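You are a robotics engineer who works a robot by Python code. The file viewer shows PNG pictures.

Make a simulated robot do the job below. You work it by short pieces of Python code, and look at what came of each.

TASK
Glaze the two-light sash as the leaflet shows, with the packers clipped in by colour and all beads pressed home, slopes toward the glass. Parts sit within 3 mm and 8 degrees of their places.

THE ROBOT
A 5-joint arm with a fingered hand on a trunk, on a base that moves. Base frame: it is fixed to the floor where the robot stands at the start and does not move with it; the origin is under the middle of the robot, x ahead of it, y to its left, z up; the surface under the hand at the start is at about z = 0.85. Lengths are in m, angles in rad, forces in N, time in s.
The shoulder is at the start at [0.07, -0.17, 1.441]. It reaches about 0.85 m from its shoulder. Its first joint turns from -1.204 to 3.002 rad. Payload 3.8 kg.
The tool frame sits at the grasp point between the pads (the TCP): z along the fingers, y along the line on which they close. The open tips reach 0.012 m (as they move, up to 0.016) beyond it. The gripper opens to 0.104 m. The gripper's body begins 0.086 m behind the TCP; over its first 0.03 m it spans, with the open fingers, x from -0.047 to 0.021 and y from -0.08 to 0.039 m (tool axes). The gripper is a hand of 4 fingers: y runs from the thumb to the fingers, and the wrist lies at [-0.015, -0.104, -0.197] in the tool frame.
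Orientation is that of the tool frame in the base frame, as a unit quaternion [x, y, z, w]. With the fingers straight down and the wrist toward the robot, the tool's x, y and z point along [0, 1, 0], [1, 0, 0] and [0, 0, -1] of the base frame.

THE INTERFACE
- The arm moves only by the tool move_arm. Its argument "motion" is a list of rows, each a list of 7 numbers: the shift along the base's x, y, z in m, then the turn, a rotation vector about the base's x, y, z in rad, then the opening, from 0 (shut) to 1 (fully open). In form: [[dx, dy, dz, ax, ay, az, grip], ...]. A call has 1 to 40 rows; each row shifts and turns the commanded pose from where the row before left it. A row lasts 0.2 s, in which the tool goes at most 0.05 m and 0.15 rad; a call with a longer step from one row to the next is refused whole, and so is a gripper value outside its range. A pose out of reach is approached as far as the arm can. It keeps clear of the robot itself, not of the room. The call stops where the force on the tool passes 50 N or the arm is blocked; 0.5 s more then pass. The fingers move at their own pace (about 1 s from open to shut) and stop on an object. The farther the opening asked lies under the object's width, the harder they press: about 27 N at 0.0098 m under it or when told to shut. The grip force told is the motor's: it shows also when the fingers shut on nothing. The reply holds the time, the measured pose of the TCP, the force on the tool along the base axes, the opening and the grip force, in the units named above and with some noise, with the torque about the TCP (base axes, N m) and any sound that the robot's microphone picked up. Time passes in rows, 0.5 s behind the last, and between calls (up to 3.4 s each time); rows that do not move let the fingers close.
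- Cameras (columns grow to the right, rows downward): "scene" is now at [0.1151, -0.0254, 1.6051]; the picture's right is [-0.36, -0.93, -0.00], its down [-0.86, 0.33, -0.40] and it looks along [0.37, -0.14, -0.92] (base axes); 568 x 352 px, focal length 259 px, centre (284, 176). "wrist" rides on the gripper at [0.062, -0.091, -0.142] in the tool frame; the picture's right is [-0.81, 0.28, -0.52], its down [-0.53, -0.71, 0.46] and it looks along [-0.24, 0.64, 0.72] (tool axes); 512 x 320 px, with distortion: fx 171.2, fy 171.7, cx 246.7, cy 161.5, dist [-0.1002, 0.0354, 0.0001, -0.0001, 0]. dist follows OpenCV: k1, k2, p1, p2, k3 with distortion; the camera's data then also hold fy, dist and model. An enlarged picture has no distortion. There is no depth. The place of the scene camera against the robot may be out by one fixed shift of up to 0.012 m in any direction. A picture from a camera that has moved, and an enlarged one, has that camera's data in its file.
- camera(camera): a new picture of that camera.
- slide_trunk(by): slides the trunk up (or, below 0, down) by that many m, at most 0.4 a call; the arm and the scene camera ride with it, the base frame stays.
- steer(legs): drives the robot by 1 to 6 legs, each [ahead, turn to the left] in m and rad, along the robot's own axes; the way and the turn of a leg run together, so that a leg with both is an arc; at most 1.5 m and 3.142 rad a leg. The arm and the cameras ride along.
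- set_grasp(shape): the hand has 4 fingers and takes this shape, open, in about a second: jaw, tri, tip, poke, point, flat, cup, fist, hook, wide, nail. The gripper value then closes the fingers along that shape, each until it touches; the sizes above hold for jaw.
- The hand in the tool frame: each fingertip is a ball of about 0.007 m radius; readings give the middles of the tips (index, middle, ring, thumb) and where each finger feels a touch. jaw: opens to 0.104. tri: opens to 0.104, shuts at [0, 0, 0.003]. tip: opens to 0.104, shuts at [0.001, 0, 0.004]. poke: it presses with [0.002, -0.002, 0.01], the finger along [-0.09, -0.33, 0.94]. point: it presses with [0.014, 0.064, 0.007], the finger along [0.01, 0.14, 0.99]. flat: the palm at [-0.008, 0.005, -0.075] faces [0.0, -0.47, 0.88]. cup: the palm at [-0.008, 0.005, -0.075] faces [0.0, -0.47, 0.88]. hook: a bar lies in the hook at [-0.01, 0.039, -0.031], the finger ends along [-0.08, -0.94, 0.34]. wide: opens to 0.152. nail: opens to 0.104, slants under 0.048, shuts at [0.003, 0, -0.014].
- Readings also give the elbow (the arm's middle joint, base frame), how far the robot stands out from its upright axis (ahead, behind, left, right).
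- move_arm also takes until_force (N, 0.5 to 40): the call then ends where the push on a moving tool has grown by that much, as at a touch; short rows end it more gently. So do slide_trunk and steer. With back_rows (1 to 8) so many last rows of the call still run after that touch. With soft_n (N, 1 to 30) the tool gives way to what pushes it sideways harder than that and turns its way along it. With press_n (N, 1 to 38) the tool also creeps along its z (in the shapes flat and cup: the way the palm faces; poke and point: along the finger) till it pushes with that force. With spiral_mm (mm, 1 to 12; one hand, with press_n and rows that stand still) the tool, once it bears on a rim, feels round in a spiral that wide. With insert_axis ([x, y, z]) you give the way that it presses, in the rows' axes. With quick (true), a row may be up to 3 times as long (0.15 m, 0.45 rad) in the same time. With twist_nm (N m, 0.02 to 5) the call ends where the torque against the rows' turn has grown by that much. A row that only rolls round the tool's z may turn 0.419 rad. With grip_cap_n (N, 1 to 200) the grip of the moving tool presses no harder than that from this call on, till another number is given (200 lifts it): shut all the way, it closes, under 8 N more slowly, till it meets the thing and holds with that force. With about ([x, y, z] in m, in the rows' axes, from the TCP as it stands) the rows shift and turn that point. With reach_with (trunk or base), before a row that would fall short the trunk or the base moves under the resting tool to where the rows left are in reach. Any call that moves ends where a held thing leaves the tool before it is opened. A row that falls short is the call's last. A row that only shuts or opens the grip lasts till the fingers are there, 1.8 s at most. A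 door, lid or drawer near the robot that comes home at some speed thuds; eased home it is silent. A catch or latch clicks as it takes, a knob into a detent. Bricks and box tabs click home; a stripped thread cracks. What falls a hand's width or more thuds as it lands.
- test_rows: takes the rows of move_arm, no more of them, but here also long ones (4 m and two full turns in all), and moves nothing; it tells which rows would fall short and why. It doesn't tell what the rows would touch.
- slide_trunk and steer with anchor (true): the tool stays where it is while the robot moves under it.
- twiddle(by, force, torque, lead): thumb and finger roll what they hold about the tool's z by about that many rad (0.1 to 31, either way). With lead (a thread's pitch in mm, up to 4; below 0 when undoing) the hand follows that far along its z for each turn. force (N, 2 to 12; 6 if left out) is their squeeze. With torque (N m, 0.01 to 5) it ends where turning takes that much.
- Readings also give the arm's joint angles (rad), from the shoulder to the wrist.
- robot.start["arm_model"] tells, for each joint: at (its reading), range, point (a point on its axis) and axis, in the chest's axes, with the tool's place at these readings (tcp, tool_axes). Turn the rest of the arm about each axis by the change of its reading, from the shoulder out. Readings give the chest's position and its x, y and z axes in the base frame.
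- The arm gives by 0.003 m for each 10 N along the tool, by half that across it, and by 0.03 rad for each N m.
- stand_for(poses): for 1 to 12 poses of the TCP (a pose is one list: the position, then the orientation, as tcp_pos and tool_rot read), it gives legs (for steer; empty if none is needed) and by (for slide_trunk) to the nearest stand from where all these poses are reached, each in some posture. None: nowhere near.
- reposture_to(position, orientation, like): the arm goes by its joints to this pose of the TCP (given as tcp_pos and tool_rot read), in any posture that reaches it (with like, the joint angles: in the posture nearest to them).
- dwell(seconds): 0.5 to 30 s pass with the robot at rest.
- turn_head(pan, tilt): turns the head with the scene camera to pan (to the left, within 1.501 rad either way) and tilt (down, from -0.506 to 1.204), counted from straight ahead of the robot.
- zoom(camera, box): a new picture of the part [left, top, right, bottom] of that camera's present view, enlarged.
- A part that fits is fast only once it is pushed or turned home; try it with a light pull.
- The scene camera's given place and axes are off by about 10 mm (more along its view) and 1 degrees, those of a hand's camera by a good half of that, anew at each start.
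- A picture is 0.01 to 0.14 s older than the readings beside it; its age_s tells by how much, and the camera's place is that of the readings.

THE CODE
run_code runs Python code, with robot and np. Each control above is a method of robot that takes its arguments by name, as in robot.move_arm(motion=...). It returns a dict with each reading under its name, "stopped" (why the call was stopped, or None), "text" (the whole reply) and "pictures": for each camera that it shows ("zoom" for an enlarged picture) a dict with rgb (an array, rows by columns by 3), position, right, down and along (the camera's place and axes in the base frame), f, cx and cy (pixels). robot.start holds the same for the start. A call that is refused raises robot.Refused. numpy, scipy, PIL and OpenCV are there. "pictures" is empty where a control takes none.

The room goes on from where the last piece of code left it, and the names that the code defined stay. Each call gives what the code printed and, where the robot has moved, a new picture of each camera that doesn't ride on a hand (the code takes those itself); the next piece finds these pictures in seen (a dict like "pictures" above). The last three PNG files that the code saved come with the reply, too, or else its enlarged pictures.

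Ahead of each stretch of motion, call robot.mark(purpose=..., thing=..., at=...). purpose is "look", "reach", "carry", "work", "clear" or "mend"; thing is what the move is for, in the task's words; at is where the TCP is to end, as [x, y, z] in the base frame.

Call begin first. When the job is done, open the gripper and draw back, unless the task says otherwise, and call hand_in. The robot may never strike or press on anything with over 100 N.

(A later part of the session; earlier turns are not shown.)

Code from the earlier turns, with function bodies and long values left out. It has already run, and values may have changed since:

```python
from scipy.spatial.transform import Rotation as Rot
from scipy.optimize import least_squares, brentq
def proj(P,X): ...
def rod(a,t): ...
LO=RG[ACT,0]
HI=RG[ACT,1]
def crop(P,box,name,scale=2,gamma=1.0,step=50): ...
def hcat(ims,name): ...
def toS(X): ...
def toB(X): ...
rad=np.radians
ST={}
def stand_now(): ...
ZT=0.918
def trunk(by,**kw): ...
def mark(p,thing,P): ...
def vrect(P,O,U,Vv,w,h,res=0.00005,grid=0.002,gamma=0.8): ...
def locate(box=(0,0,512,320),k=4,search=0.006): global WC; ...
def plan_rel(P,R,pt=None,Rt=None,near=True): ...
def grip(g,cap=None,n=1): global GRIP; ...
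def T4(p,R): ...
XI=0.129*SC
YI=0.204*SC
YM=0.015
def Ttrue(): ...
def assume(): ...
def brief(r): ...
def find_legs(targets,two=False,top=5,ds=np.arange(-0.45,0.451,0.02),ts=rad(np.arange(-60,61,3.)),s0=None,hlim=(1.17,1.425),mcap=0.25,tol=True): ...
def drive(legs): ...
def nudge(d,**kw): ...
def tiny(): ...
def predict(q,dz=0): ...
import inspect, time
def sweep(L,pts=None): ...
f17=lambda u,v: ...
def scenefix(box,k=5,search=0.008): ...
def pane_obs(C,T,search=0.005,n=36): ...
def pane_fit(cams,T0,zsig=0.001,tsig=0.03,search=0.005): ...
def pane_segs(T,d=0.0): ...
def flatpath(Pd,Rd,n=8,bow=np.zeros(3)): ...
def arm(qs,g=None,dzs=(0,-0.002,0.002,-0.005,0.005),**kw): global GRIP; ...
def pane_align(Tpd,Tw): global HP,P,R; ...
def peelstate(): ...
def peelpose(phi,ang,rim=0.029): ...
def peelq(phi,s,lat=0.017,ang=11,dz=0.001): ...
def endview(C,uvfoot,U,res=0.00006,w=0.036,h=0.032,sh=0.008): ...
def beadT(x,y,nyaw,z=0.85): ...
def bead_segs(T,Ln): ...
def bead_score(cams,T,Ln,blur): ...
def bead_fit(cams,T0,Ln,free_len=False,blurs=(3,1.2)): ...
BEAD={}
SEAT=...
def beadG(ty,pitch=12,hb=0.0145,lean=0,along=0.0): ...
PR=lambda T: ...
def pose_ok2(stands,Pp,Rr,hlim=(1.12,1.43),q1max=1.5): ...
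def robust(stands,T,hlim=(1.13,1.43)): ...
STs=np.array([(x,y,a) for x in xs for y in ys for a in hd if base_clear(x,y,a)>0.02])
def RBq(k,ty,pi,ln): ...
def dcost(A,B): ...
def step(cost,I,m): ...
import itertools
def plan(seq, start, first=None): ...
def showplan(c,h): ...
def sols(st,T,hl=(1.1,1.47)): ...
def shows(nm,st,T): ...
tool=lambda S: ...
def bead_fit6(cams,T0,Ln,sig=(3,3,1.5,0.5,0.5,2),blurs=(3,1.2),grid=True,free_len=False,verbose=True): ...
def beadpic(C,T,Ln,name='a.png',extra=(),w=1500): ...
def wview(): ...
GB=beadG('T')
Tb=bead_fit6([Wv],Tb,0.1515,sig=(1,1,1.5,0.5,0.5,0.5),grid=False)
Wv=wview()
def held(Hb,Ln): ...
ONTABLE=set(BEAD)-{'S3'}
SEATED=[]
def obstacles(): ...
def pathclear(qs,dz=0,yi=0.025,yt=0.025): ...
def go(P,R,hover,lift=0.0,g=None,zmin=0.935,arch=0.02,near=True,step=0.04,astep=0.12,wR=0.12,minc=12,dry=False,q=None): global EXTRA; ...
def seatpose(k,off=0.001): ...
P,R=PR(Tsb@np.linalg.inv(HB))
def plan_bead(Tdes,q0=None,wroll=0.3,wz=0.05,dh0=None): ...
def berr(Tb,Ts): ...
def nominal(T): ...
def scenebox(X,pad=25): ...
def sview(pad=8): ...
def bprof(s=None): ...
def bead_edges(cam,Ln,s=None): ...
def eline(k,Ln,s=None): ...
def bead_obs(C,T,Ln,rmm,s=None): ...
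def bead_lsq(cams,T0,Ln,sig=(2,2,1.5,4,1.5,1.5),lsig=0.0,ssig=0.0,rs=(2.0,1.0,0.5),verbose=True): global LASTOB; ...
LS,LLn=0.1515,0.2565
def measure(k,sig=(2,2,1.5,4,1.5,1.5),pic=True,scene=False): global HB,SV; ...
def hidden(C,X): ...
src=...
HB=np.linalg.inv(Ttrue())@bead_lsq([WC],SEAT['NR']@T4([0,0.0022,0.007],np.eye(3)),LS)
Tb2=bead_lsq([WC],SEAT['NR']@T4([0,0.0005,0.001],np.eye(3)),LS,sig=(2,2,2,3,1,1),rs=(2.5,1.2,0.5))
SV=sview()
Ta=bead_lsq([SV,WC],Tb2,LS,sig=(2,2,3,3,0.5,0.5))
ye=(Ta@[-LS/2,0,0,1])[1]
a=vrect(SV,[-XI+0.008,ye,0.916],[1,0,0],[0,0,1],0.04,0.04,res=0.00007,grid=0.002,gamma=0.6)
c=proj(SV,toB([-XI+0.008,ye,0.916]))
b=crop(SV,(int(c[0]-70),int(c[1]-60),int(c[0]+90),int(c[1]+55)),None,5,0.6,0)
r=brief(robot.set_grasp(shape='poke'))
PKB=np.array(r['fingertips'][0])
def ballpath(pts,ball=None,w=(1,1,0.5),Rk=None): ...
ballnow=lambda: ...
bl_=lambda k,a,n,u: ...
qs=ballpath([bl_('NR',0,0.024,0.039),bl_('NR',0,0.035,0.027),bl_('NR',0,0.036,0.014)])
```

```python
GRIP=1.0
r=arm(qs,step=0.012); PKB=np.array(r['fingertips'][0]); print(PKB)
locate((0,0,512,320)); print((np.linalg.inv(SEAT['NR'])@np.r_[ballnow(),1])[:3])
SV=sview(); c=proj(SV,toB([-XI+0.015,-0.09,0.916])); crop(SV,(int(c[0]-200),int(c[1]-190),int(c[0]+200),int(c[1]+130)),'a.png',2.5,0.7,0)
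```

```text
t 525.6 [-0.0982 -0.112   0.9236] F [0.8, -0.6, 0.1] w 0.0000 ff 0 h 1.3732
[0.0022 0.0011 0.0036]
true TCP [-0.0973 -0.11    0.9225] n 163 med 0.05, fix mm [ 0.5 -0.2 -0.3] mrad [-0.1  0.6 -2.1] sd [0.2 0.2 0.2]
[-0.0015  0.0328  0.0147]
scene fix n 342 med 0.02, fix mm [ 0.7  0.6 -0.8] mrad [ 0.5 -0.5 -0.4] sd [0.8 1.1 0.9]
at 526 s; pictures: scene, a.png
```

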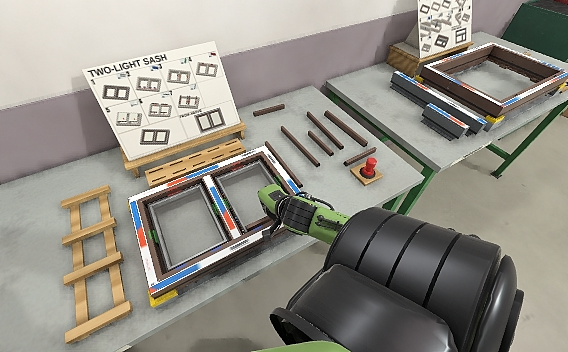

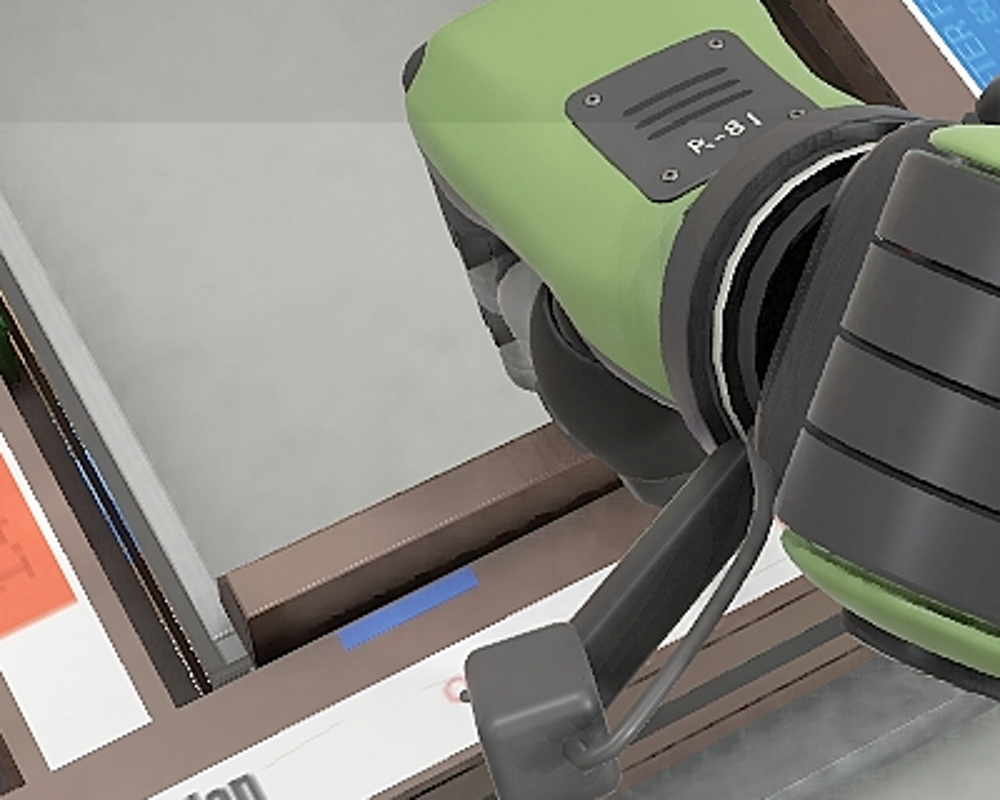

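```python
qs=ballpath([bl_('NR',-0.002,0.030,0.0115),bl_('NR',-0.002,0.020,0.011)])
r=arm(qs,step=0.004,until_force=6); print(r.get('touch'),r.get('heard'))
locate((0,0,512,320)); print((np.linalg.inv(SEAT['NR'])@np.r_[ballnow(),1])[:3])
SV=sview(); Ta=bead_lsq([SV,WC],SEAT['NR']@T4([-0.001,0.001,0.0005],np.eye(3)),LS,sig=(2,2,2,3,0.5,0.7),rs=(2.5,1.2,0.5)); berr(Ta,SEAT['NR'])
hcat([beadpic(SV,Ta,LS,None,w=800),beadpic(WC,Ta,LS,None,w=900)],'a.png')
```

```text
turn at the end [0.2 0.5 1.1] [-0.44  0.67  2.08 -0.88  0.83]
t 527.1 [-0.1124 -0.1091  0.9182] F [-0.4, 0.6, 0.1] w 0.0000 ff 0 h 1.3732
None None
true TCP [-0.1105 -0.1085  0.9176] n 144 med 0.05, fix mm [-1.2  0.5 -0.5] mrad [ 0.1  1.2 -1.1] sd [0.3 0.2 0.3]
[-0.0031  0.0195  0.0099]
scene fix n 351 med 0.02, fix mm [ 0.7  0.3 -0.8] mrad [ 0.7 -0.5 -0.4] sd [0.8 1.1 0.9]
  bead [-0.128  -0.1089  0.9045] n [31, 42] med 0.05 moved [ 0.5 -1.4 -0.3] [ 2.   -0.14 -0.25] sd [0.1 0.2 0.2] [0.43 0.19 0.15]  
  bead vs seat: along -0.4, off wall 0.2, up -0.0 mm; roll 2.0 pitch -0.14 yaw -0.25
at 527 s; pictures: scene, a.png
```

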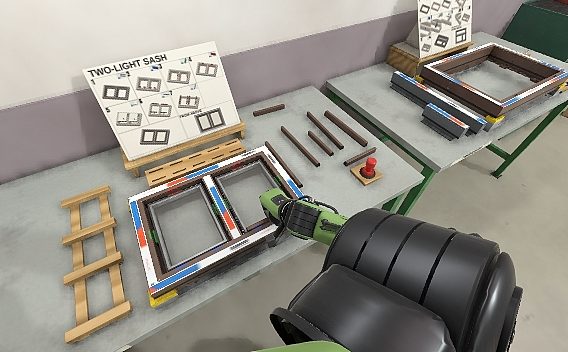

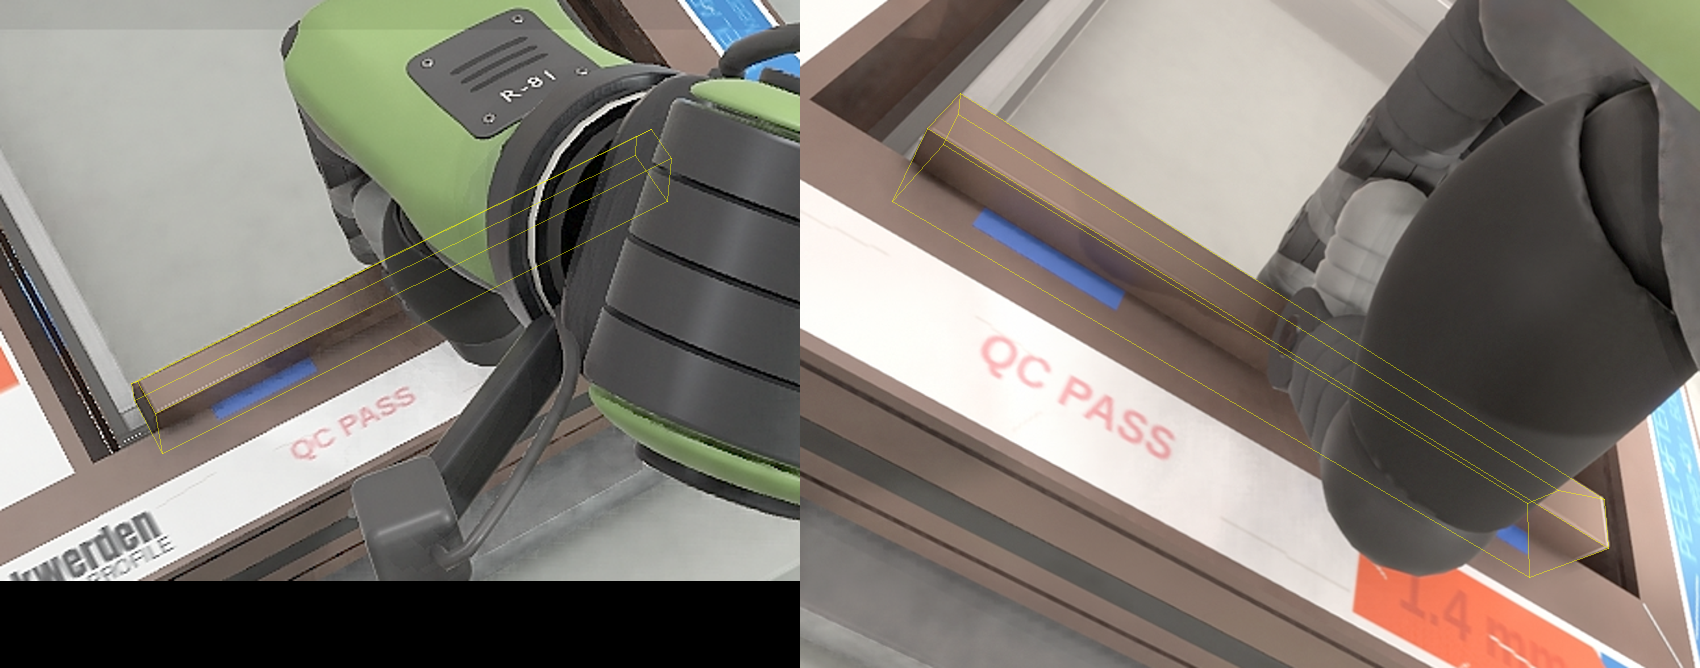

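```python
print(ST['fingertips'][0])
qs=ballpath([bl_('NR',0,0.026,0.022),bl_('NR',0,0.020,0.035),bl_('NR',0,0.006,0.037)])
arm(qs,step=0.012); assume(); print((np.linalg.inv(SEAT['NR'])@np.r_[ballnow(),1])[:3])
r=trunk(-0.02,until_force=20); print(r.get('touch'),r.get('heard'),r['fingertips'][0])
locate((0,0,512,320)); print((np.linalg.inv(SEAT['NR'])@np.r_[ballnow(),1])[:3])
Ta=bead_lsq([WC],Ta,LS,sig=(2,2,2,3,0.5,0.7),rs=(2.5,1.2,0.5)); berr(Ta,SEAT['NR']); beadpic(WC,Ta,LS)
```

```text
[0.0019, 0.0053, 0.0042]
  turn at the end [0.  0.2 0.2] [-0.51  0.79  2.19 -0.93  0.95]
t 528.6 [-0.1252 -0.1137  0.9478] F [-0.7, 0.4, -0.2] w 0.0000 ff 0 h 1.3732
[0.0005 0.0054 0.0385]
t 530.6 [-0.1239 -0.1122  0.9351] F [-0.2, -0.9, 2.3] w 0.0000 ff 0 h 1.3595 the force on the tool changed by as much as was asked; the c snap
[[0.0007, -0.0003, 0.0087], None, None, None] snap [0.0014, 0.0006, 0.003]
true TCP [-0.1221 -0.1108  0.9349] n 178 med 0.05, fix mm [-0.1  1.5 -0.9] mrad [ 1.   0.7 -2. ] sd [0.3 0.2 0.3]
[-0.0007  0.0079  0.0272]
  bead [-0.128  -0.1093  0.9054] n [39] med 0.05 moved [0.4 0.1 0.8] [-0.29 -0.06 -0.03] sd [0.2 0.4 0.4] [1.24 0.41 0.37]  
  bead vs seat: along -0.0, off wall 0.2, up 0.9 mm; roll 1.7 pitch -0.20 yaw -0.28
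at 531 s; pictures: scene, a.png
```

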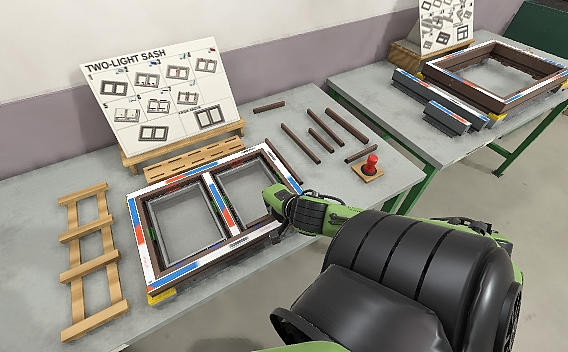

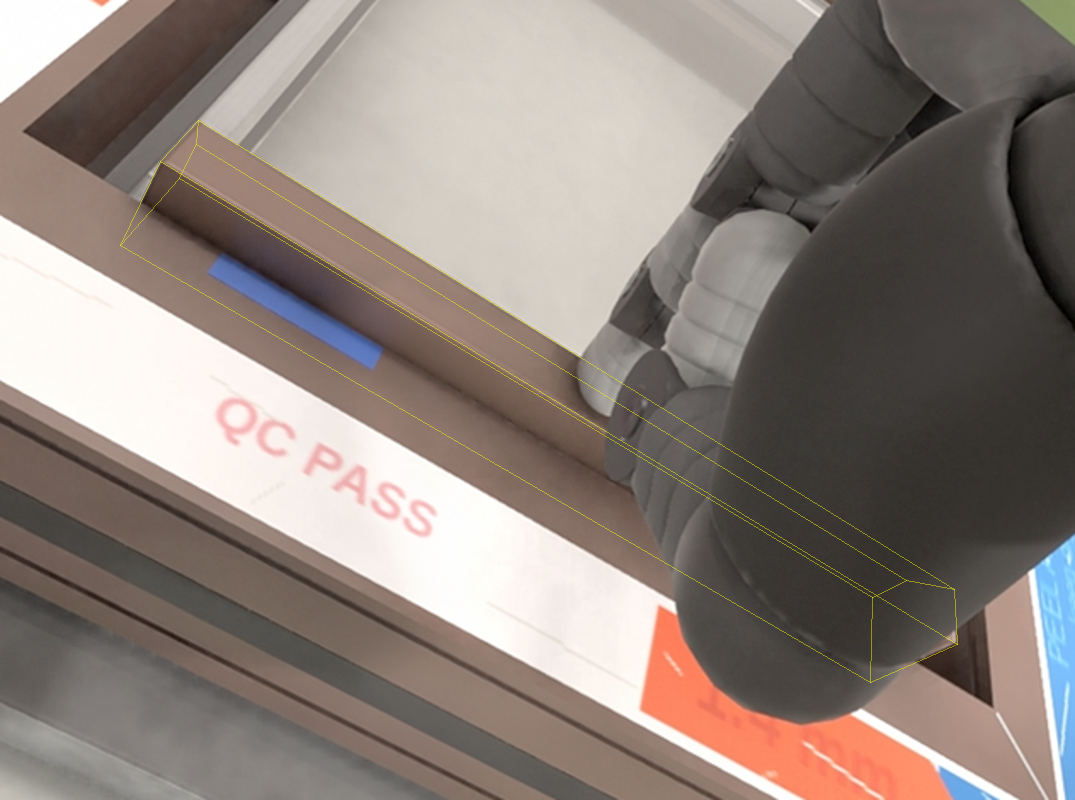

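```python
SEATED.append('NR'); HELD=np.zeros((0,3))
mark('clear','short bead',ST['pt']+[0,0,0.03]); trunk(0.03)
OPT=[(12,0,0.),(12,-8,0.03),(12,8,0.03),(12,-15,0.08),(12,15,0.08),(8,0,0.06),(8,-8,0.09),(8,8,0.09),(8,-15,0.14),(8,15,0.14)]
t0=time.time(); res_=[]
for far1,far2 in (('FL','FR'),('FR','FL')):
    for a,b in (('S2','S4'),('S4','S2')):
        for o in itertools.permutations([('S1',far1,'F'),(a,far2,'T'),(b,'NL','T')]): res_.append(plan(o,stand_now()))
res_.sort(key=lambda r:r[0]); print(time.time()-t0)
for r_ in res_[:4]: showplan(*r_)
tiny()
```

```text
t 531.6 [-0.1244 -0.114   0.9654] F [-0.3, -0.7, 0.7] w 0.0000 ff 0 h 1.3889
29.949655532836914
cost 2.48
    ('S2', 'T', 12, -8) [-0.415  0.13  10.001] m 0.27 h 1.29
    ('FL', 'T', 12, -8) [-0.445 -0.19  82.006] m 0.12 h 1.17
    ('S1', 'F', 8, -15) [-0.445 -0.19  58.004] m 0.10 h 1.41
    ('FR', 'F', 8, -15) [-0.445 -0.19  58.004] m 0.42 h 1.44
    ('S4', 'T', 12, 15) [-0.445 -0.19  58.004] m 0.22 h 1.20
    ('NL', 'T', 12, 15) [ -0.475  -0.27  122.009] m 0.21 h 1.40
cost 2.60
    ('S2', 'T', 12, -8) [-0.595  0.09  18.001] m 0.21 h 1.17
    ('NL', 'T', 12, -8) [ -0.565  -0.11  106.008] m 0.27 h 1.43
    ('S1', 'F', 8, -15) [-0.505 -0.31  66.005] m 0.15 h 1.41
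    ('FR', 'F', 8, -15) [-0.505 -0.31  66.005] m 0.41 h 1.41
    ('S4', 'T', 12, -15) [-0.415 -0.23  34.003] m 0.44 h 1.24
    ('FL', 'T', 12, -15) [-0.415 -0.23  82.006] m 0.25 h 1.16
cost 2.78
    ('S2', 'T', 12, -8) [-0.415  0.13  10.001] m 0.27 h 1.29
    ('FL', 'T', 12, -8) [-0.415 -0.11  66.005] m 0.17 h 1.16
    ('S4', 'T', 12, 8) [-0.415 -0.11  50.004] m 0.22 h 1.20
    ('NL', 'T', 12, 8) [ -0.565  -0.31  106.008] m 0.28 h 1.39
    ('S1', 'F', 8, -15) [-0.565 -0.31  66.005] m 0.15 h 1.36
    ('FR', 'F', 8, -15) [-0.565 -0.31  66.005] m 0.53 h 1.42
cost 2.81
    ('S2', 'T', 12, -15) [-0.595  0.09  18.001] m 0.34 h 1.20
    ('FR', 'T', 12, -15) [-0.445 -0.31  66.005] m 0.17 h 1.16
    ('S1', 'F', 12, 0) [-0.445 -0.31  26.002] m 0.12 h 1.24
    ('FL', 'F', 12, 0) [-0.415 -0.27  74.005] m 0.50 h 1.43
    ('S4', 'T', 12, 8) [-0.415 -0.27  74.005] m 0.20 h 1.32
    ('NL', 'T', 12, 8) [ -0.445  -0.23  130.01 ] m 0.20 h 1.44
at 532 s; pictures: scene, a.png
```

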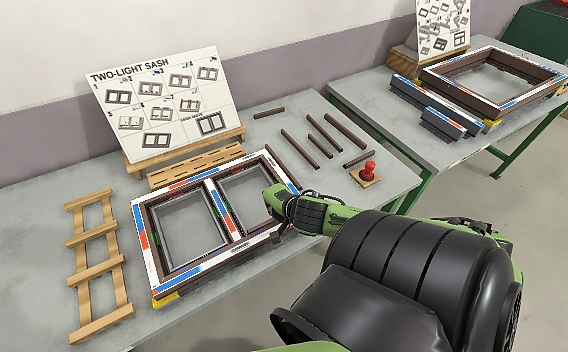

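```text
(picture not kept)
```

```python
PL_=res_[1][1]
for nm,j in PL_:
    T=(BEAD[nm[0]][0] if nm[0] in BEAD else SEAT[nm[0]])@beadG(nm[1],nm[2],lean=nm[3]); shows(str(nm),STs[j],T)
for ln in (-8,-12,-15): shows('S2 here %d'%ln,stand_now(),BEAD['S2'][0]@beadG('T',lean=ln))
for ln in (-8,-12,-15):
    print(ln); find_legs([PR(SEAT['NL']@beadG('T',lean=ln)),PR(SEAT['NL']@beadG('T',15,lean=ln))],two=False,top=2,hlim=(1.15,1.44),ds=np.arange(-0.4,0.41,0.025),ts=rad(np.arange(-30,100,4.)))
tiny()
```

```text
('S2', 'T', 12, -8) ['h 1.175 m 0.27 s 2.3 [-0.75  1.57  0.72  0.55  1.66]']
('NL', 'T', 12, -8) ['h 1.433 m 0.29 s 0.9 [-0.86  0.82  2.   -1.7   2.28]']
('S1', 'F', 8, -15) ['h 1.411 m 0.15 s 0.7 [-1.01  1.13  1.04  0.53  0.63]']
('FR', 'F', 8, -15) ['h 1.414 m 0.46 s 2.0 [ 0.24  0.58  1.34 -1.55  0.95]']
('S4', 'T', 12, -15) ['h 1.241 m 0.51 s 2.3 [ 0.61  0.65  0.96 -0.93  0.36]']
('FL', 'T', 12, -15) ['h 1.155 m 0.28 s 2.9 [-0.88  2.01  1.04  1.55  0.51]']
S2 here -8 ['h 1.178 m 0.29 s 2.3 [-0.75  1.57  0.74  0.53  1.66]']
S2 here -12 ['h 1.195 m 0.35 s 2.0 [-0.74  1.55  0.8   0.42  1.58]']
S2 here -15 ['h 1.205 m 0.40 s 1.9 [-0.74  1.53  0.85  0.34  1.53]']
-8
  m 0.25 legs [(-0.1, 54)] -> -0.664 0.019 72 [1.35 1.33]
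  m 0.28 legs [(-0.125, 50)] -> -0.684 0.005 68 [1.33 1.31]
-12
  m 0.29 legs [(-0.1, 58)] -> -0.661 0.017 76 [1.37 1.34]
  m 0.27 legs [(-0.125, 54)] -> -0.681 0.002 72 [1.35 1.32]
-15
  m 0.29 legs [(-0.1, 62)] -> -0.658 0.015 80 [1.39 1.36]
  m 0.27 legs [(-0.125, 58)] -> -0.677 -0.000 76 [1.37 1.34]
at 532 s; pictures: a.png
```

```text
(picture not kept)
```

```python
def hover_bead(k,ty,pi=12,ln=0,hover=0.035,**kw):
    global GB,Tb,P,R,BK,GRIP
    BK=k; GB=beadG(ty,pi,lean=ln); Tb,Ln=BEAD[k]; P,R=PR(Tb@GB); mark('reach',('short' if k[0]=='S' else 'long')+' bead',P)
    if ST.get('shape')!='tri': brief(robot.set_grasp(shape='tri')); GRIP=1.0
    assume(); kw.setdefault('zmin',0.94); kw.setdefault('arch',0.03); kw.setdefault('near',False)
    go(P,R,hover,g=0.33,**kw); ST['fix']=np.zeros(6); return see_bead()
def see_bead(pic=True,sig=(3,3,1.5,0.5,0.5,1.5),rs=(4,2,1,0.5)):
    global Tb,Wv
    Ln=BEAD[BK][1]; Wv=wview(); Tb=bead_lsq([Wv],Tb,Ln,sig=sig,rs=rs)
    if pic: beadpic(Wv,Tb,Ln)
    D=np.linalg.inv(Tb)@Ttrue(); e=D[:3,3]-GB[:3,3]; rv=np.degrees(Rot.from_matrix(D[:3,:3]@GB[:3,:3].T).as_rotvec()); print('  hand err (along, across, up)',np.round(e*1000,1),'deg',np.round(rv,1)); return e,rv
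e,rv=hover_bead('S2','T',12,-12)
```

```text
t 532.5 [-0.1246 -0.1139  0.9656] F [0.5, 0.4, 0.5] w 0.0961 ff 0 h 1.3888
  path: rows 14, lowest 0.945, highest TCP 1.065, most tilt 17 deg +0.000 h 1.195 [-0.74  1.55  0.79  0.43  1.58]
  clear {}
t 538.7 [-0.0244 -0.5573  1.0647] F [-0.3, 0.3, 1.0] w 0.0336 ff 0 h 1.3920
t 541.1 [-0.0241 -0.5566  0.9033] F [-0.6, -0.6, -0.6] w 0.0336 ff 0 h 1.2262
  bead [-0.0265 -0.5567  0.8507] n [70] med 0.05 moved [-0.2  1.4  0.7] [ 0.31 -0.01  0.13] sd [1.1 0.6 0.8] [0.4  0.44 0.33]  
  hand err (along, across, up) [ 1.2 -0.2 31.7] deg [-0.3 -0.2  0.1]
at 541 s; pictures: scene, a.png
```

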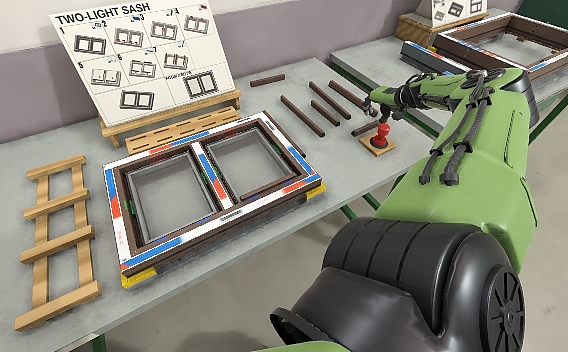

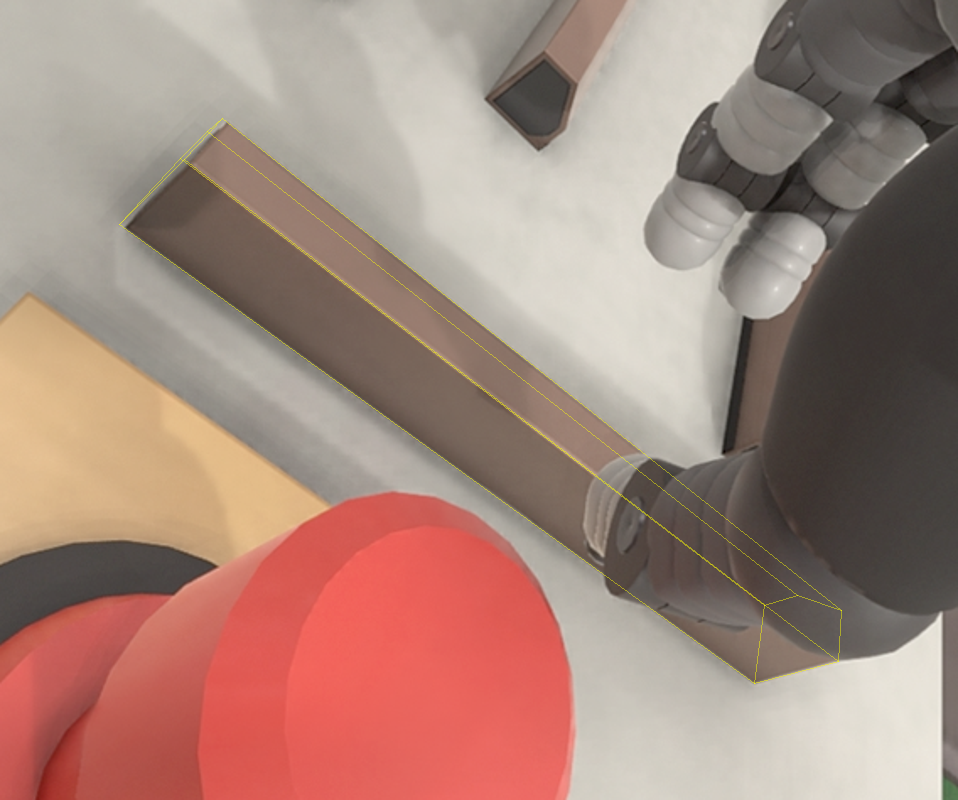

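```python
def pick_bead(e,rv,cap=15,lift=0.025):
    global HB,HELD,Tb
    Ln=BEAD[BK][1]; dh=-e[2]
    if abs(e[1])>0.0025 or abs(e[0])>0.005 or abs(rv[2])>2:
        q,dh=plan_rel(*PR(Tb@GB)); arm([q],step=0.01)
    r=trunk(dh,until_force=4); assert not r['stopped'],'touched something'
    e,rv=see_bead(pic=False,sig=(1.5,1.5,1.5,0.5,0.5,0.5),rs=(2,1,0.5))
    if abs(e[2])>0.0018: trunk(-e[2]); assume()
    HB=np.linalg.inv(Ttrue())@Tb
    r=grip(0.0,cap=cap,n=1); r=brief(robot.move_arm(motion=[[0,0,0,0,0,0,0.0]]*2)); assert 0.004<r['gripper_width']<0.016
    ONTABLE.discard(BK); r=trunk(lift); print(r.get('touch'))
    Wv=wview(); T2=bead_lsq([Wv],Ttrue()@HB,Ln,sig=(1.5,2.5,1.5,6,2,2),rs=(4,2,1,0.5)); beadpic(Wv,T2,Ln); HB=np.linalg.inv(Ttrue())@T2; HELD=held(HB,Ln)
    print('  touches on the bead',[np.round((np.linalg.inv(HB)@np.r_[t,1])[:3]*1000,1).tolist() for t in r['touch'] if t],'turned',np.round(np.degrees(Rot.from_matrix(Tb[:3,:3].T@T2[:3,:3]).as_rotvec()),1))
GB=beadG('T',12,lean=-12,along=0.017); e[0]-=0.017; mark('reach','short bead',(Tb@GB)[:3,3])
pick_bead(e,rv)
```

```text
t 542.6 [-0.0238 -0.5744  0.9284] F [-0.6, -0.3, 1.5] w 0.0336 ff 0 h 1.2262
t 546.9 [-0.0232 -0.573   0.871 ] F [0.0, -0.2, -0.4] w 0.0336 ff 0 h 1.1694
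  bead [-0.0267 -0.5576  0.8505] n [53] med 0.03 moved [ 0.8 -0.3 -0.1] [ 0.19 -0.08  0.07] sd [0.1 0.8 0.7] [0.42 0.32 0.35]  
  hand err (along, across, up) [-1.3 -0.1  0. ] deg [-0.2  0.2  0.1]
t 549.5 [-0.0242 -0.5722  0.8736] F [0.8, 1.0, 2.0] w 0.0084 ff 15 h 1.1694
  tips [0.0085, 0.0104, 0.0039] [0.0001, -0.0132, 0.0028]
t 550.0 [-0.0242 -0.5723  0.8735] F [1.1, 0.8, 2.3] w 0.0084 ff 15 h 1.1694
t 551.0 [-0.0243 -0.5735  0.8935] F [0.5, 0.3, -0.5] w 0.0084 ff 15 h 1.1918
[[0.0091, 0.0051, 0.0052], [-0.0095, 0.0029, 0.0057], None, [0.0005, -0.0085, 0.0038]]
  bead [-0.0313 -0.5597  0.8737] n [89] med 0.07 moved [ 0.4 -2.9  0.1] [-1.16 -0.76 -1.22] sd [0.1 0.5 0.5] [0.58 0.42 0.39]  
  touches on the bead [[6.3, 14.7, 14.5], [24.8, 13.1, 17.0], [15.3, 1.4, 14.4]] turned [-1.3 -0.7 -1.3]
at 551 s; pictures: scene, a.png
```

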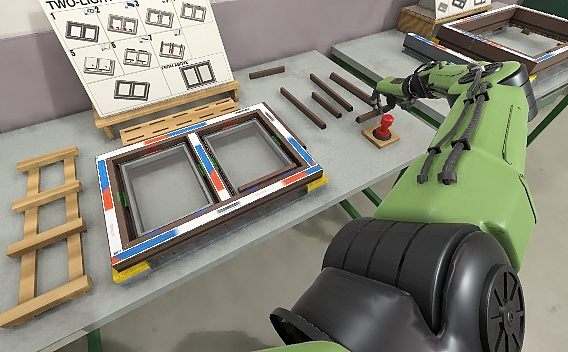

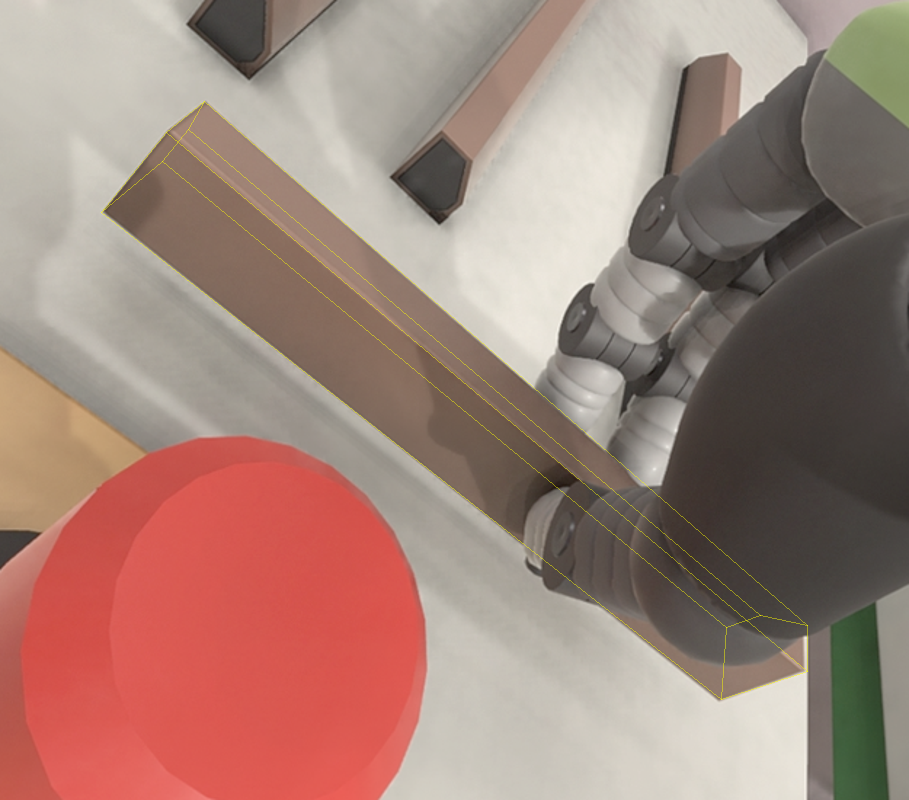

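```python
def seatT_(k,off=0.0012,roll=0): return seatpose(k,off)@T4([0,0,0],rod(np.array([1.,0,0]),rad(roll)))@np.linalg.inv(HB)
Ls=find_legs([PR(seatT_('NL')),PR(seatT_('NL',roll=-3)),PR(seatT_('NL',roll=2))],top=3,hlim=(1.15,1.43),ds=np.arange(-0.2,0.11,0.0125),ts=rad(np.arange(30,90,3.)))
L,st=Ls[0]; shows('NL',st,seatT_('NL')); sweep(L); tiny()
```

```text
m 0.28 legs [(-0.1, 54)] -> -0.665 0.020 72 [1.35 1.37 1.33]
  m 0.28 legs [(-0.112, 51)] -> -0.676 0.013 69 [1.34 1.36 1.32]
  m 0.28 legs [(-0.125, 48)] -> -0.687 0.007 66 [1.32 1.35 1.3 ]
NL ['h 1.350 m 0.34 s 0.8 [-0.78  1.14  2.18 -1.61  1.9 ]']
   ([-0.63, 0.07], 36, [0.12, -0.38, 0.89])
   ([-0.65, 0.05], 53, [0.2, -0.15, 0.89])
   ([-0.66, 0.02], 72, [0.21, 0.1, 0.89])
at 551 s; pictures: a.png
```

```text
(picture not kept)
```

```python
mark('carry','short bead',seatT_('NL')[:3,3])
trunk(1.40-ST['cp'][2]); drive(L); brief(robot.turn_head(pan=-1.1,tilt=0.8)); assume()
def to_seat(k,off=0.0012,hover=0.024,**kw):
    T=seatT_(k,off); qd=plan_bead(seatpose(k,off),nominal(T),wroll=0.5,wz=0.02)
    for a,b in (('arch',0.03),('zmin',0.95),('step',0.035),('astep',0.11),('minc',7)): kw.setdefault(a,b)
    go(*PR(T),hover,q=qd,**kw); return measure(k)
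e=to_seat('NL')
```

```text
t 554.0 [-0.0241 -0.5742  1.1038] F [-0.4, 1.1, -0.2] w 0.0076 ff 15 h 1.4027
t 557.1 [0.2048 0.1218 1.1034] F [0.2, 0.7, 0.0] w 0.0073 ff 15 h 1.4017
  stand -0.664 0.019 73.8
t 558.2 [0.2047 0.1217 1.1033] F [0.6, 0.2, -0.2] w 0.0073 ff 16 h 1.4017
  plan: err mm [0. 0.] deg [-0. -0. -0.] dh -0.0442 s 0.7
  path: rows 13, lowest 0.949, highest TCP 1.104, most tilt 24 deg +0.000 h 1.358 [-0.83  1.15  2.16 -1.59  1.98]
  clear {}
t 561.5 [-0.1202  0.0951  0.9692] F [0.3, 0.6, -0.3] w 0.0070 ff 15 h 1.4018
t 562.4 [-0.1201  0.0949  0.9491] F [0.0, -0.2, 0.5] w 0.0070 ff 15 h 1.3818
true TCP [-0.1179  0.0962  0.9488] n 180 med 0.03, fix mm [ 0.1  0.9 -0.1] mrad [-0.9 -1.1  0. ] sd [0.2 0.2 0.3]
  bead [-0.1277  0.1111  0.9281] n [71] med 0.26 moved [-0.9 -0.3 -1. ] [-2.52 -1.16  1.26] sd [0.2 0.6 0.6] [0.95 0.54 0.53]  
  bead vs seat: along -1.8, off wall 0.5, up 23.6 mm; roll -2.4 pitch -1.21 yaw 1.30
at 562 s; pictures: scene, a.png
```

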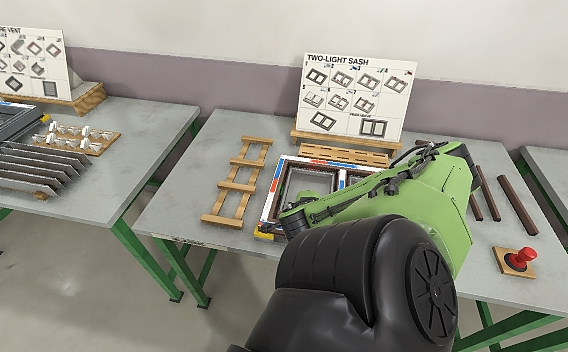

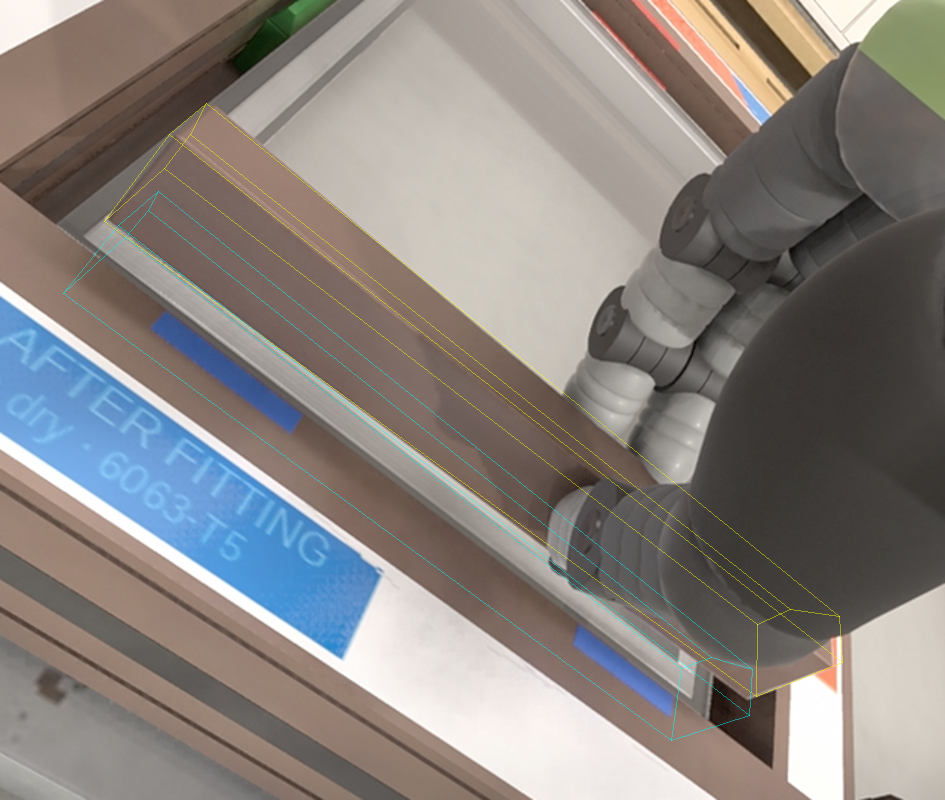

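```python
print(ST.get('touch'),ST['fingertips'])
T0=Ttrue()@HB
best_=None
for r0 in (-8,-4,0,4):
    T1=bead_lsq([WC],T0@T4([0,0.006,0.017],rod(np.array([1.,0,0]),rad(r0)))@T4([0,-0.006,-0.017],np.eye(3)),LS,sig=(3,3,3,8,3,3),rs=(3,2,1,0.5,0.4)); berr(T1,SEAT['NL'])
    m_=np.mean(np.minimum(np.abs(LASTOB[1]),0.0005))
    if best_ is None or m_<best_[0]: best_=(m_,T1)
T1=best_[1]; hcat([beadpic(WC,T1,LS,None,w=900),crop(WC,(250,500,1200,1236),None,1.0,0.7,0)],'a.png')
```

```text
[[0.0085, 0.0037, 0.0034], [-0.007, 0.0034, 0.0058], None, [0.0019, -0.0096, 0.0045]] [[0.0085, 0.0084, 0.0033], [-0.0086, 0.0069, 0.0039], [-0.0254, -0.0038, -0.0654], [0.0009, -0.0151, 0.0024]]
  bead [-0.1273  0.1113  0.9271] n [76] med 0.15 moved [-0.1  0.7 -0.9] [ 7.54  0.11 -0.51] sd [0.2 0.8 0.5] [0.92 0.56 0.64]  
  bead vs seat: along -2.0, off wall 0.9, up 22.6 mm; roll -2.8 pitch -1.16 yaw 0.78
  bead [-0.1273  0.1113  0.9272] n [76] med 0.15 moved [-0.1  0.5 -0.9] [ 3.72  0.14 -0.46] sd [0.2 0.8 0.6] [0.91 0.59 0.63]  
  bead vs seat: along -2.0, off wall 0.9, up 22.7 mm; roll -2.6 pitch -1.10 yaw 0.83
  bead [-0.1278  0.1113  0.9277] n [77] med 0.09 moved [ 0.  -0.4 -0.3] [ 0.8   0.67 -0.09] sd [0.2 0.7 0.6] [0.89 0.56 0.53]  
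  bead vs seat: along -2.0, off wall 0.4, up 23.2 mm; roll -1.6 pitch -0.54 yaw 1.21
  bead [-0.128   0.1113  0.9279] n [77] med 0.09 moved [ 0.1 -0.7 -0. ] [-2.77  0.85  0.02] sd [0.2 0.7 0.7] [0.98 0.59 0.51]  
  bead vs seat: along -2.0, off wall 0.2, up 23.4 mm; roll -1.1 pitch -0.34 yaw 1.35
at 562 s; pictures: a.png
```

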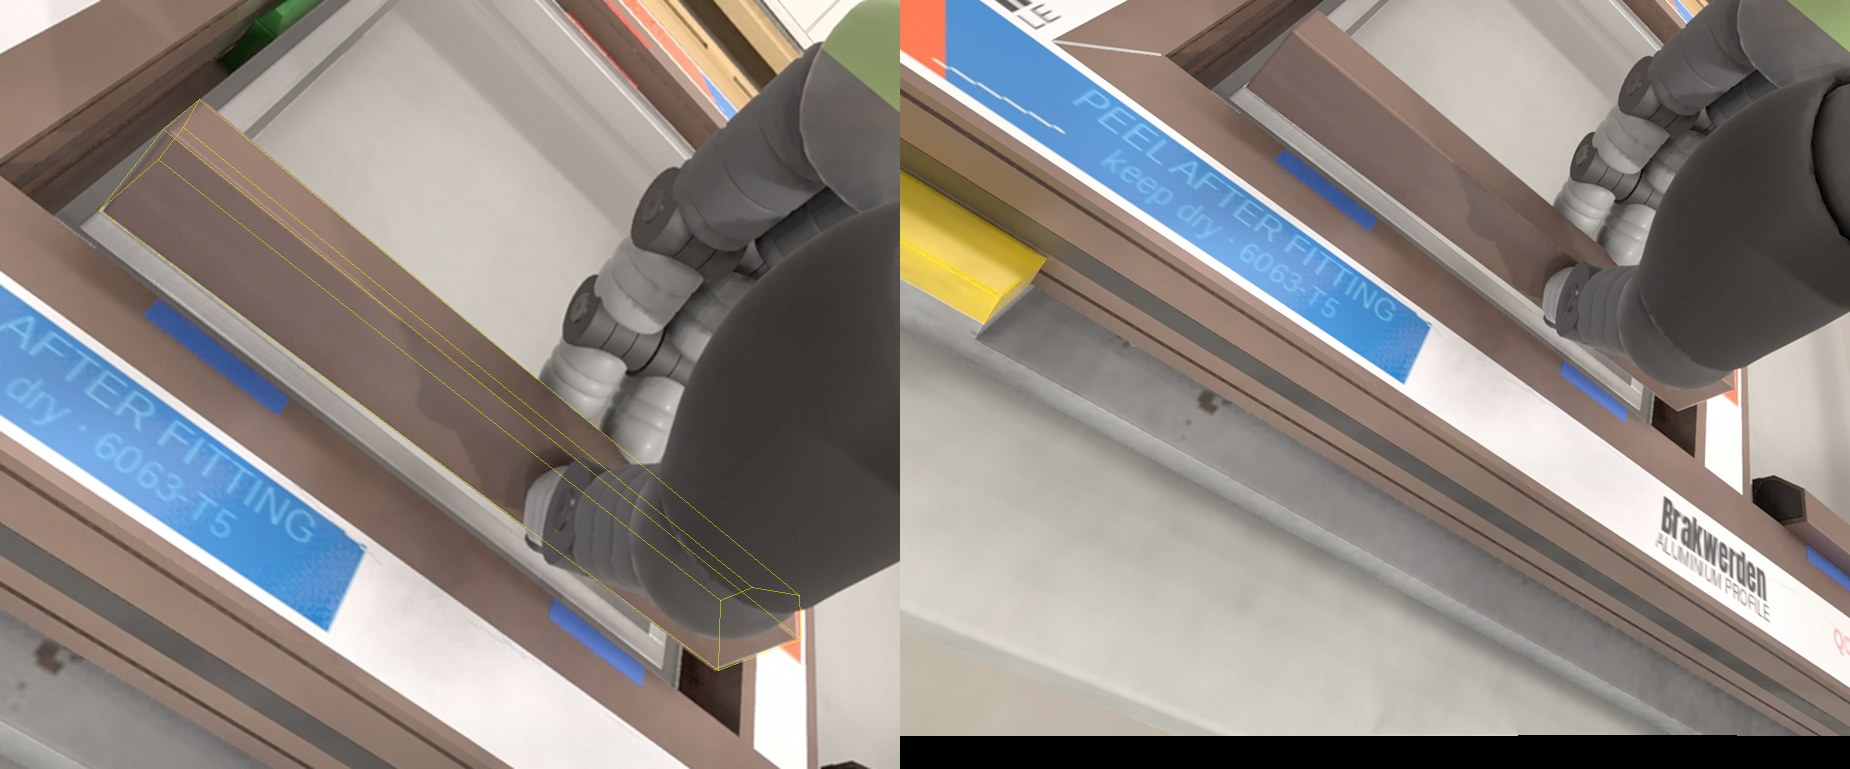

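```python
HB=np.linalg.inv(Ttrue())@T1
def lower(k,off=0.0016,pre=True):
    if pre: q,dh=plan_bead(seatpose(k,off),wz=0.3); arm([q],step=0.003); assume()
    e=berr(Ttrue()@HB,SEAT[k]); mark('work',('short' if k[0] in 'NF' else 'long')+' bead',(SEAT[k]@np.linalg.inv(HB))[:3,3])
    r=trunk(-e[2]+0.004,until_force=3); assume(); return berr(Ttrue()@HB,SEAT[k])
def letgo(k,g=0.18,shape='poke'):
    global HELD,GRIP,PKB
    r=grip(g,cap=200); HELD=np.zeros((0,3)); trunk(0.02)
    if shape: brief(robot.set_grasp(shape=shape)); GRIP=1.0; PKB=np.array([0.0022,0.0011,0.0036])
    return lying(k)
def lying(k,scene=False,T0=None):
    global Ta,SV
    Ln=LS if k[0] in 'NF' else LLn; locate((0,0,512,320)); cams=[WC]
    if scene: SV=sview(); cams.append(SV)
    out=[]
    for n0 in ((0.0005,0.003) if T0 is None else (0,)):
        T=bead_lsq(cams,SEAT[k]@T4([0,n0,0.0004],np.eye(3)) if T0 is None else T0,Ln,sig=(2,3,0.7,3,0.3,1.2),rs=(3,1.5,0.8,0.5),verbose=False); out.append((np.sum(np.abs(LASTOB[1])<0.0003),T))
    print('  inliers',[int(o[0]) for o in out]); Ta=max(out,key=lambda o:o[0])[1]
    if scene: hcat([beadpic(SV,Ta,Ln,None,w=800),beadpic(WC,Ta,Ln,None,w=900)],'a.png')
    else: beadpic(WC,Ta,Ln,extra=bead_segs(SEAT[k],Ln))
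    return berr(Ta,SEAT[k])
e=lower('NL')
if e[2]<0.0105: e=letgo('NL')
else: measure('NL')
```

```text
plan: err mm [0. 0.] deg [-1.2  0.  -0. ] dh -0.0234 s 0.7
t 563.6 [-0.1195  0.0929  0.9495] F [-0.2, -0.5, 0.2] w 0.0068 ff 15 h 1.3819
  bead vs seat: along 0.7, off wall 1.6, up 24.0 mm; roll -1.1 pitch 0.07 yaw -0.33
t 565.4 [-0.1193  0.0931  0.9335] F [-0.2, 0.8, 0.6] w 0.0074 ff 15 h 1.3653 the force on the tool changed by as much as was asked; the c
  bead vs seat: along -0.3, off wall 0.1, up 7.5 mm; roll -1.0 pitch -0.05 yaw -0.22
t 566.7 [-0.1197  0.0929  0.934 ] F [1.8, 0.4, 3.3] w 0.0188 ff 0 h 1.3651
  tips [0.0088, 0.0151, 0.0038] [-0.0004, -0.018, 0.0018]
t 567.7 [-0.1188  0.094   0.953 ] F [-0.2, 0.7, 0.9] w 0.0199 ff 0 h 1.3858
t 569.3 [-0.119   0.0941  0.9535] F [0.1, 0.9, -0.3] w 0.0000 ff 0 h 1.3859
true TCP [-0.1177  0.0947  0.9536] n 191 med 0.04, fix mm [ 0.4  0.5 -0.4] mrad [-0.4 -0.1 -1.4] sd [0.2 0.2 0.2]
  inliers [54, 54]
  bead vs seat: along 0.9, off wall 4.4, up 0.3 mm; roll 2.1 pitch 0.01 yaw 0.03
at 569 s; pictures: scene, a.png
```

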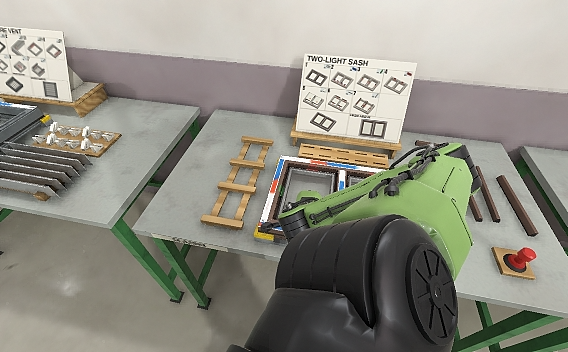

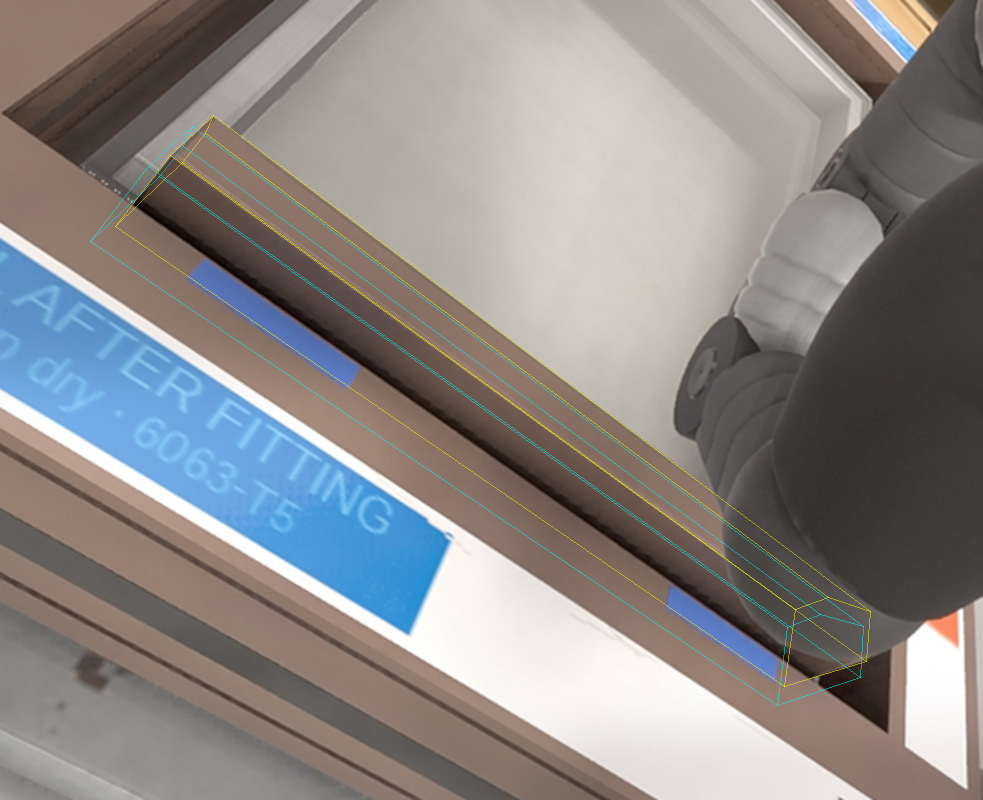

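```python
import inspect
print(SEAT); print(SEATED, ONTABLE, HELD)
tiny()
```

```text
{'NL': array([[ 0.    ,  1.    ,  0.    , -0.1282],
       [-1.    ,  0.    ,  0.    ,  0.1093],
       [ 0.    ,  0.    ,  1.    ,  0.9045],
       [ 0.    ,  0.    ,  0.    ,  1.    ]]), 'NR': array([[ 0.    ,  1.    ,  0.    , -0.1282],
       [-1.    ,  0.    ,  0.    , -0.1093],
       [ 0.    ,  0.    ,  1.    ,  0.9045],
       [ 0.    ,  0.    ,  0.    ,  1.    ]]), 'FL': array([[ 0.    , -1.    ,  0.    ,  0.1282],
       [ 1.    ,  0.    ,  0.    ,  0.1093],
       [ 0.    ,  0.    ,  1.    ,  0.9045],
       [ 0.    ,  0.    ,  0.    ,  1.    ]]), 'FR': array([[ 0.    , -1.    ,  0.    ,  0.1282],
       [ 1.    ,  0.    ,  0.    , -0.1093],
       [ 0.    ,  0.    ,  1.    ,  0.9045],
       [ 0.    ,  0.    ,  0.    ,  1.    ]]), 'LL': array([[-1.    ,  0.    ,  0.    ,  0.    ],
       [-0.    , -1.    ,  0.    ,  0.203 ],
       [ 0.    ,  0.    ,  1.    ,  0.9045],
       [ 0.    ,  0.    ,  0.    ,  1.    ]]), 'LR': array([[1.    , 0.    , 0.    , 0.    ],
       [0.    , 1.    , 0.    , 0.0155],
       [0.    , 0.    , 1.    , 0.9045],
       [0.    , 0.    , 0.    , 1.    ]]), 'RL': array([[-1.    ,  0.    ,  0.    ,  0.    ],
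       [-0.    , -1.    ,  0.    , -0.0155],
       [ 0.    ,  0.    ,  1.    ,  0.9045],
       [ 0.    ,  0.    ,  0.    ,  1.    ]]), 'RR': array([[ 1.    ,  0.    ,  0.    ,  0.    ],
       [ 0.    ,  1.    ,  0.    , -0.203 ],
       [ 0.    ,  0.    ,  1.    ,  0.9045],
       [ 0.    ,  0.    ,  0.    ,  1.    ]])}
['NR'] {'L3', 'S1', 'L4', 'L2', 'L1', 'S4'} []
at 569 s; pictures: a.png
```

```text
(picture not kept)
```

```python
e=lying('NL',scene=True)
```

```text
true TCP [-0.1177  0.0947  0.9536] n 192 med 0.04, fix mm [ 0.4  0.5 -0.4] mrad [-0.4 -0.  -1.4] sd [0.2 0.2 0.2]
scene fix n 168 med 0.02, fix mm [0.6 0.7 0. ] mrad [ 0.9 -0.2 -0.1] sd [1.5 1.5 1.4]
  inliers [54, 54]
  bead vs seat: along 0.9, off wall 4.4, up 0.3 mm; roll 2.1 pitch 0.01 yaw 0.03
at 569 s; pictures: a.png
```

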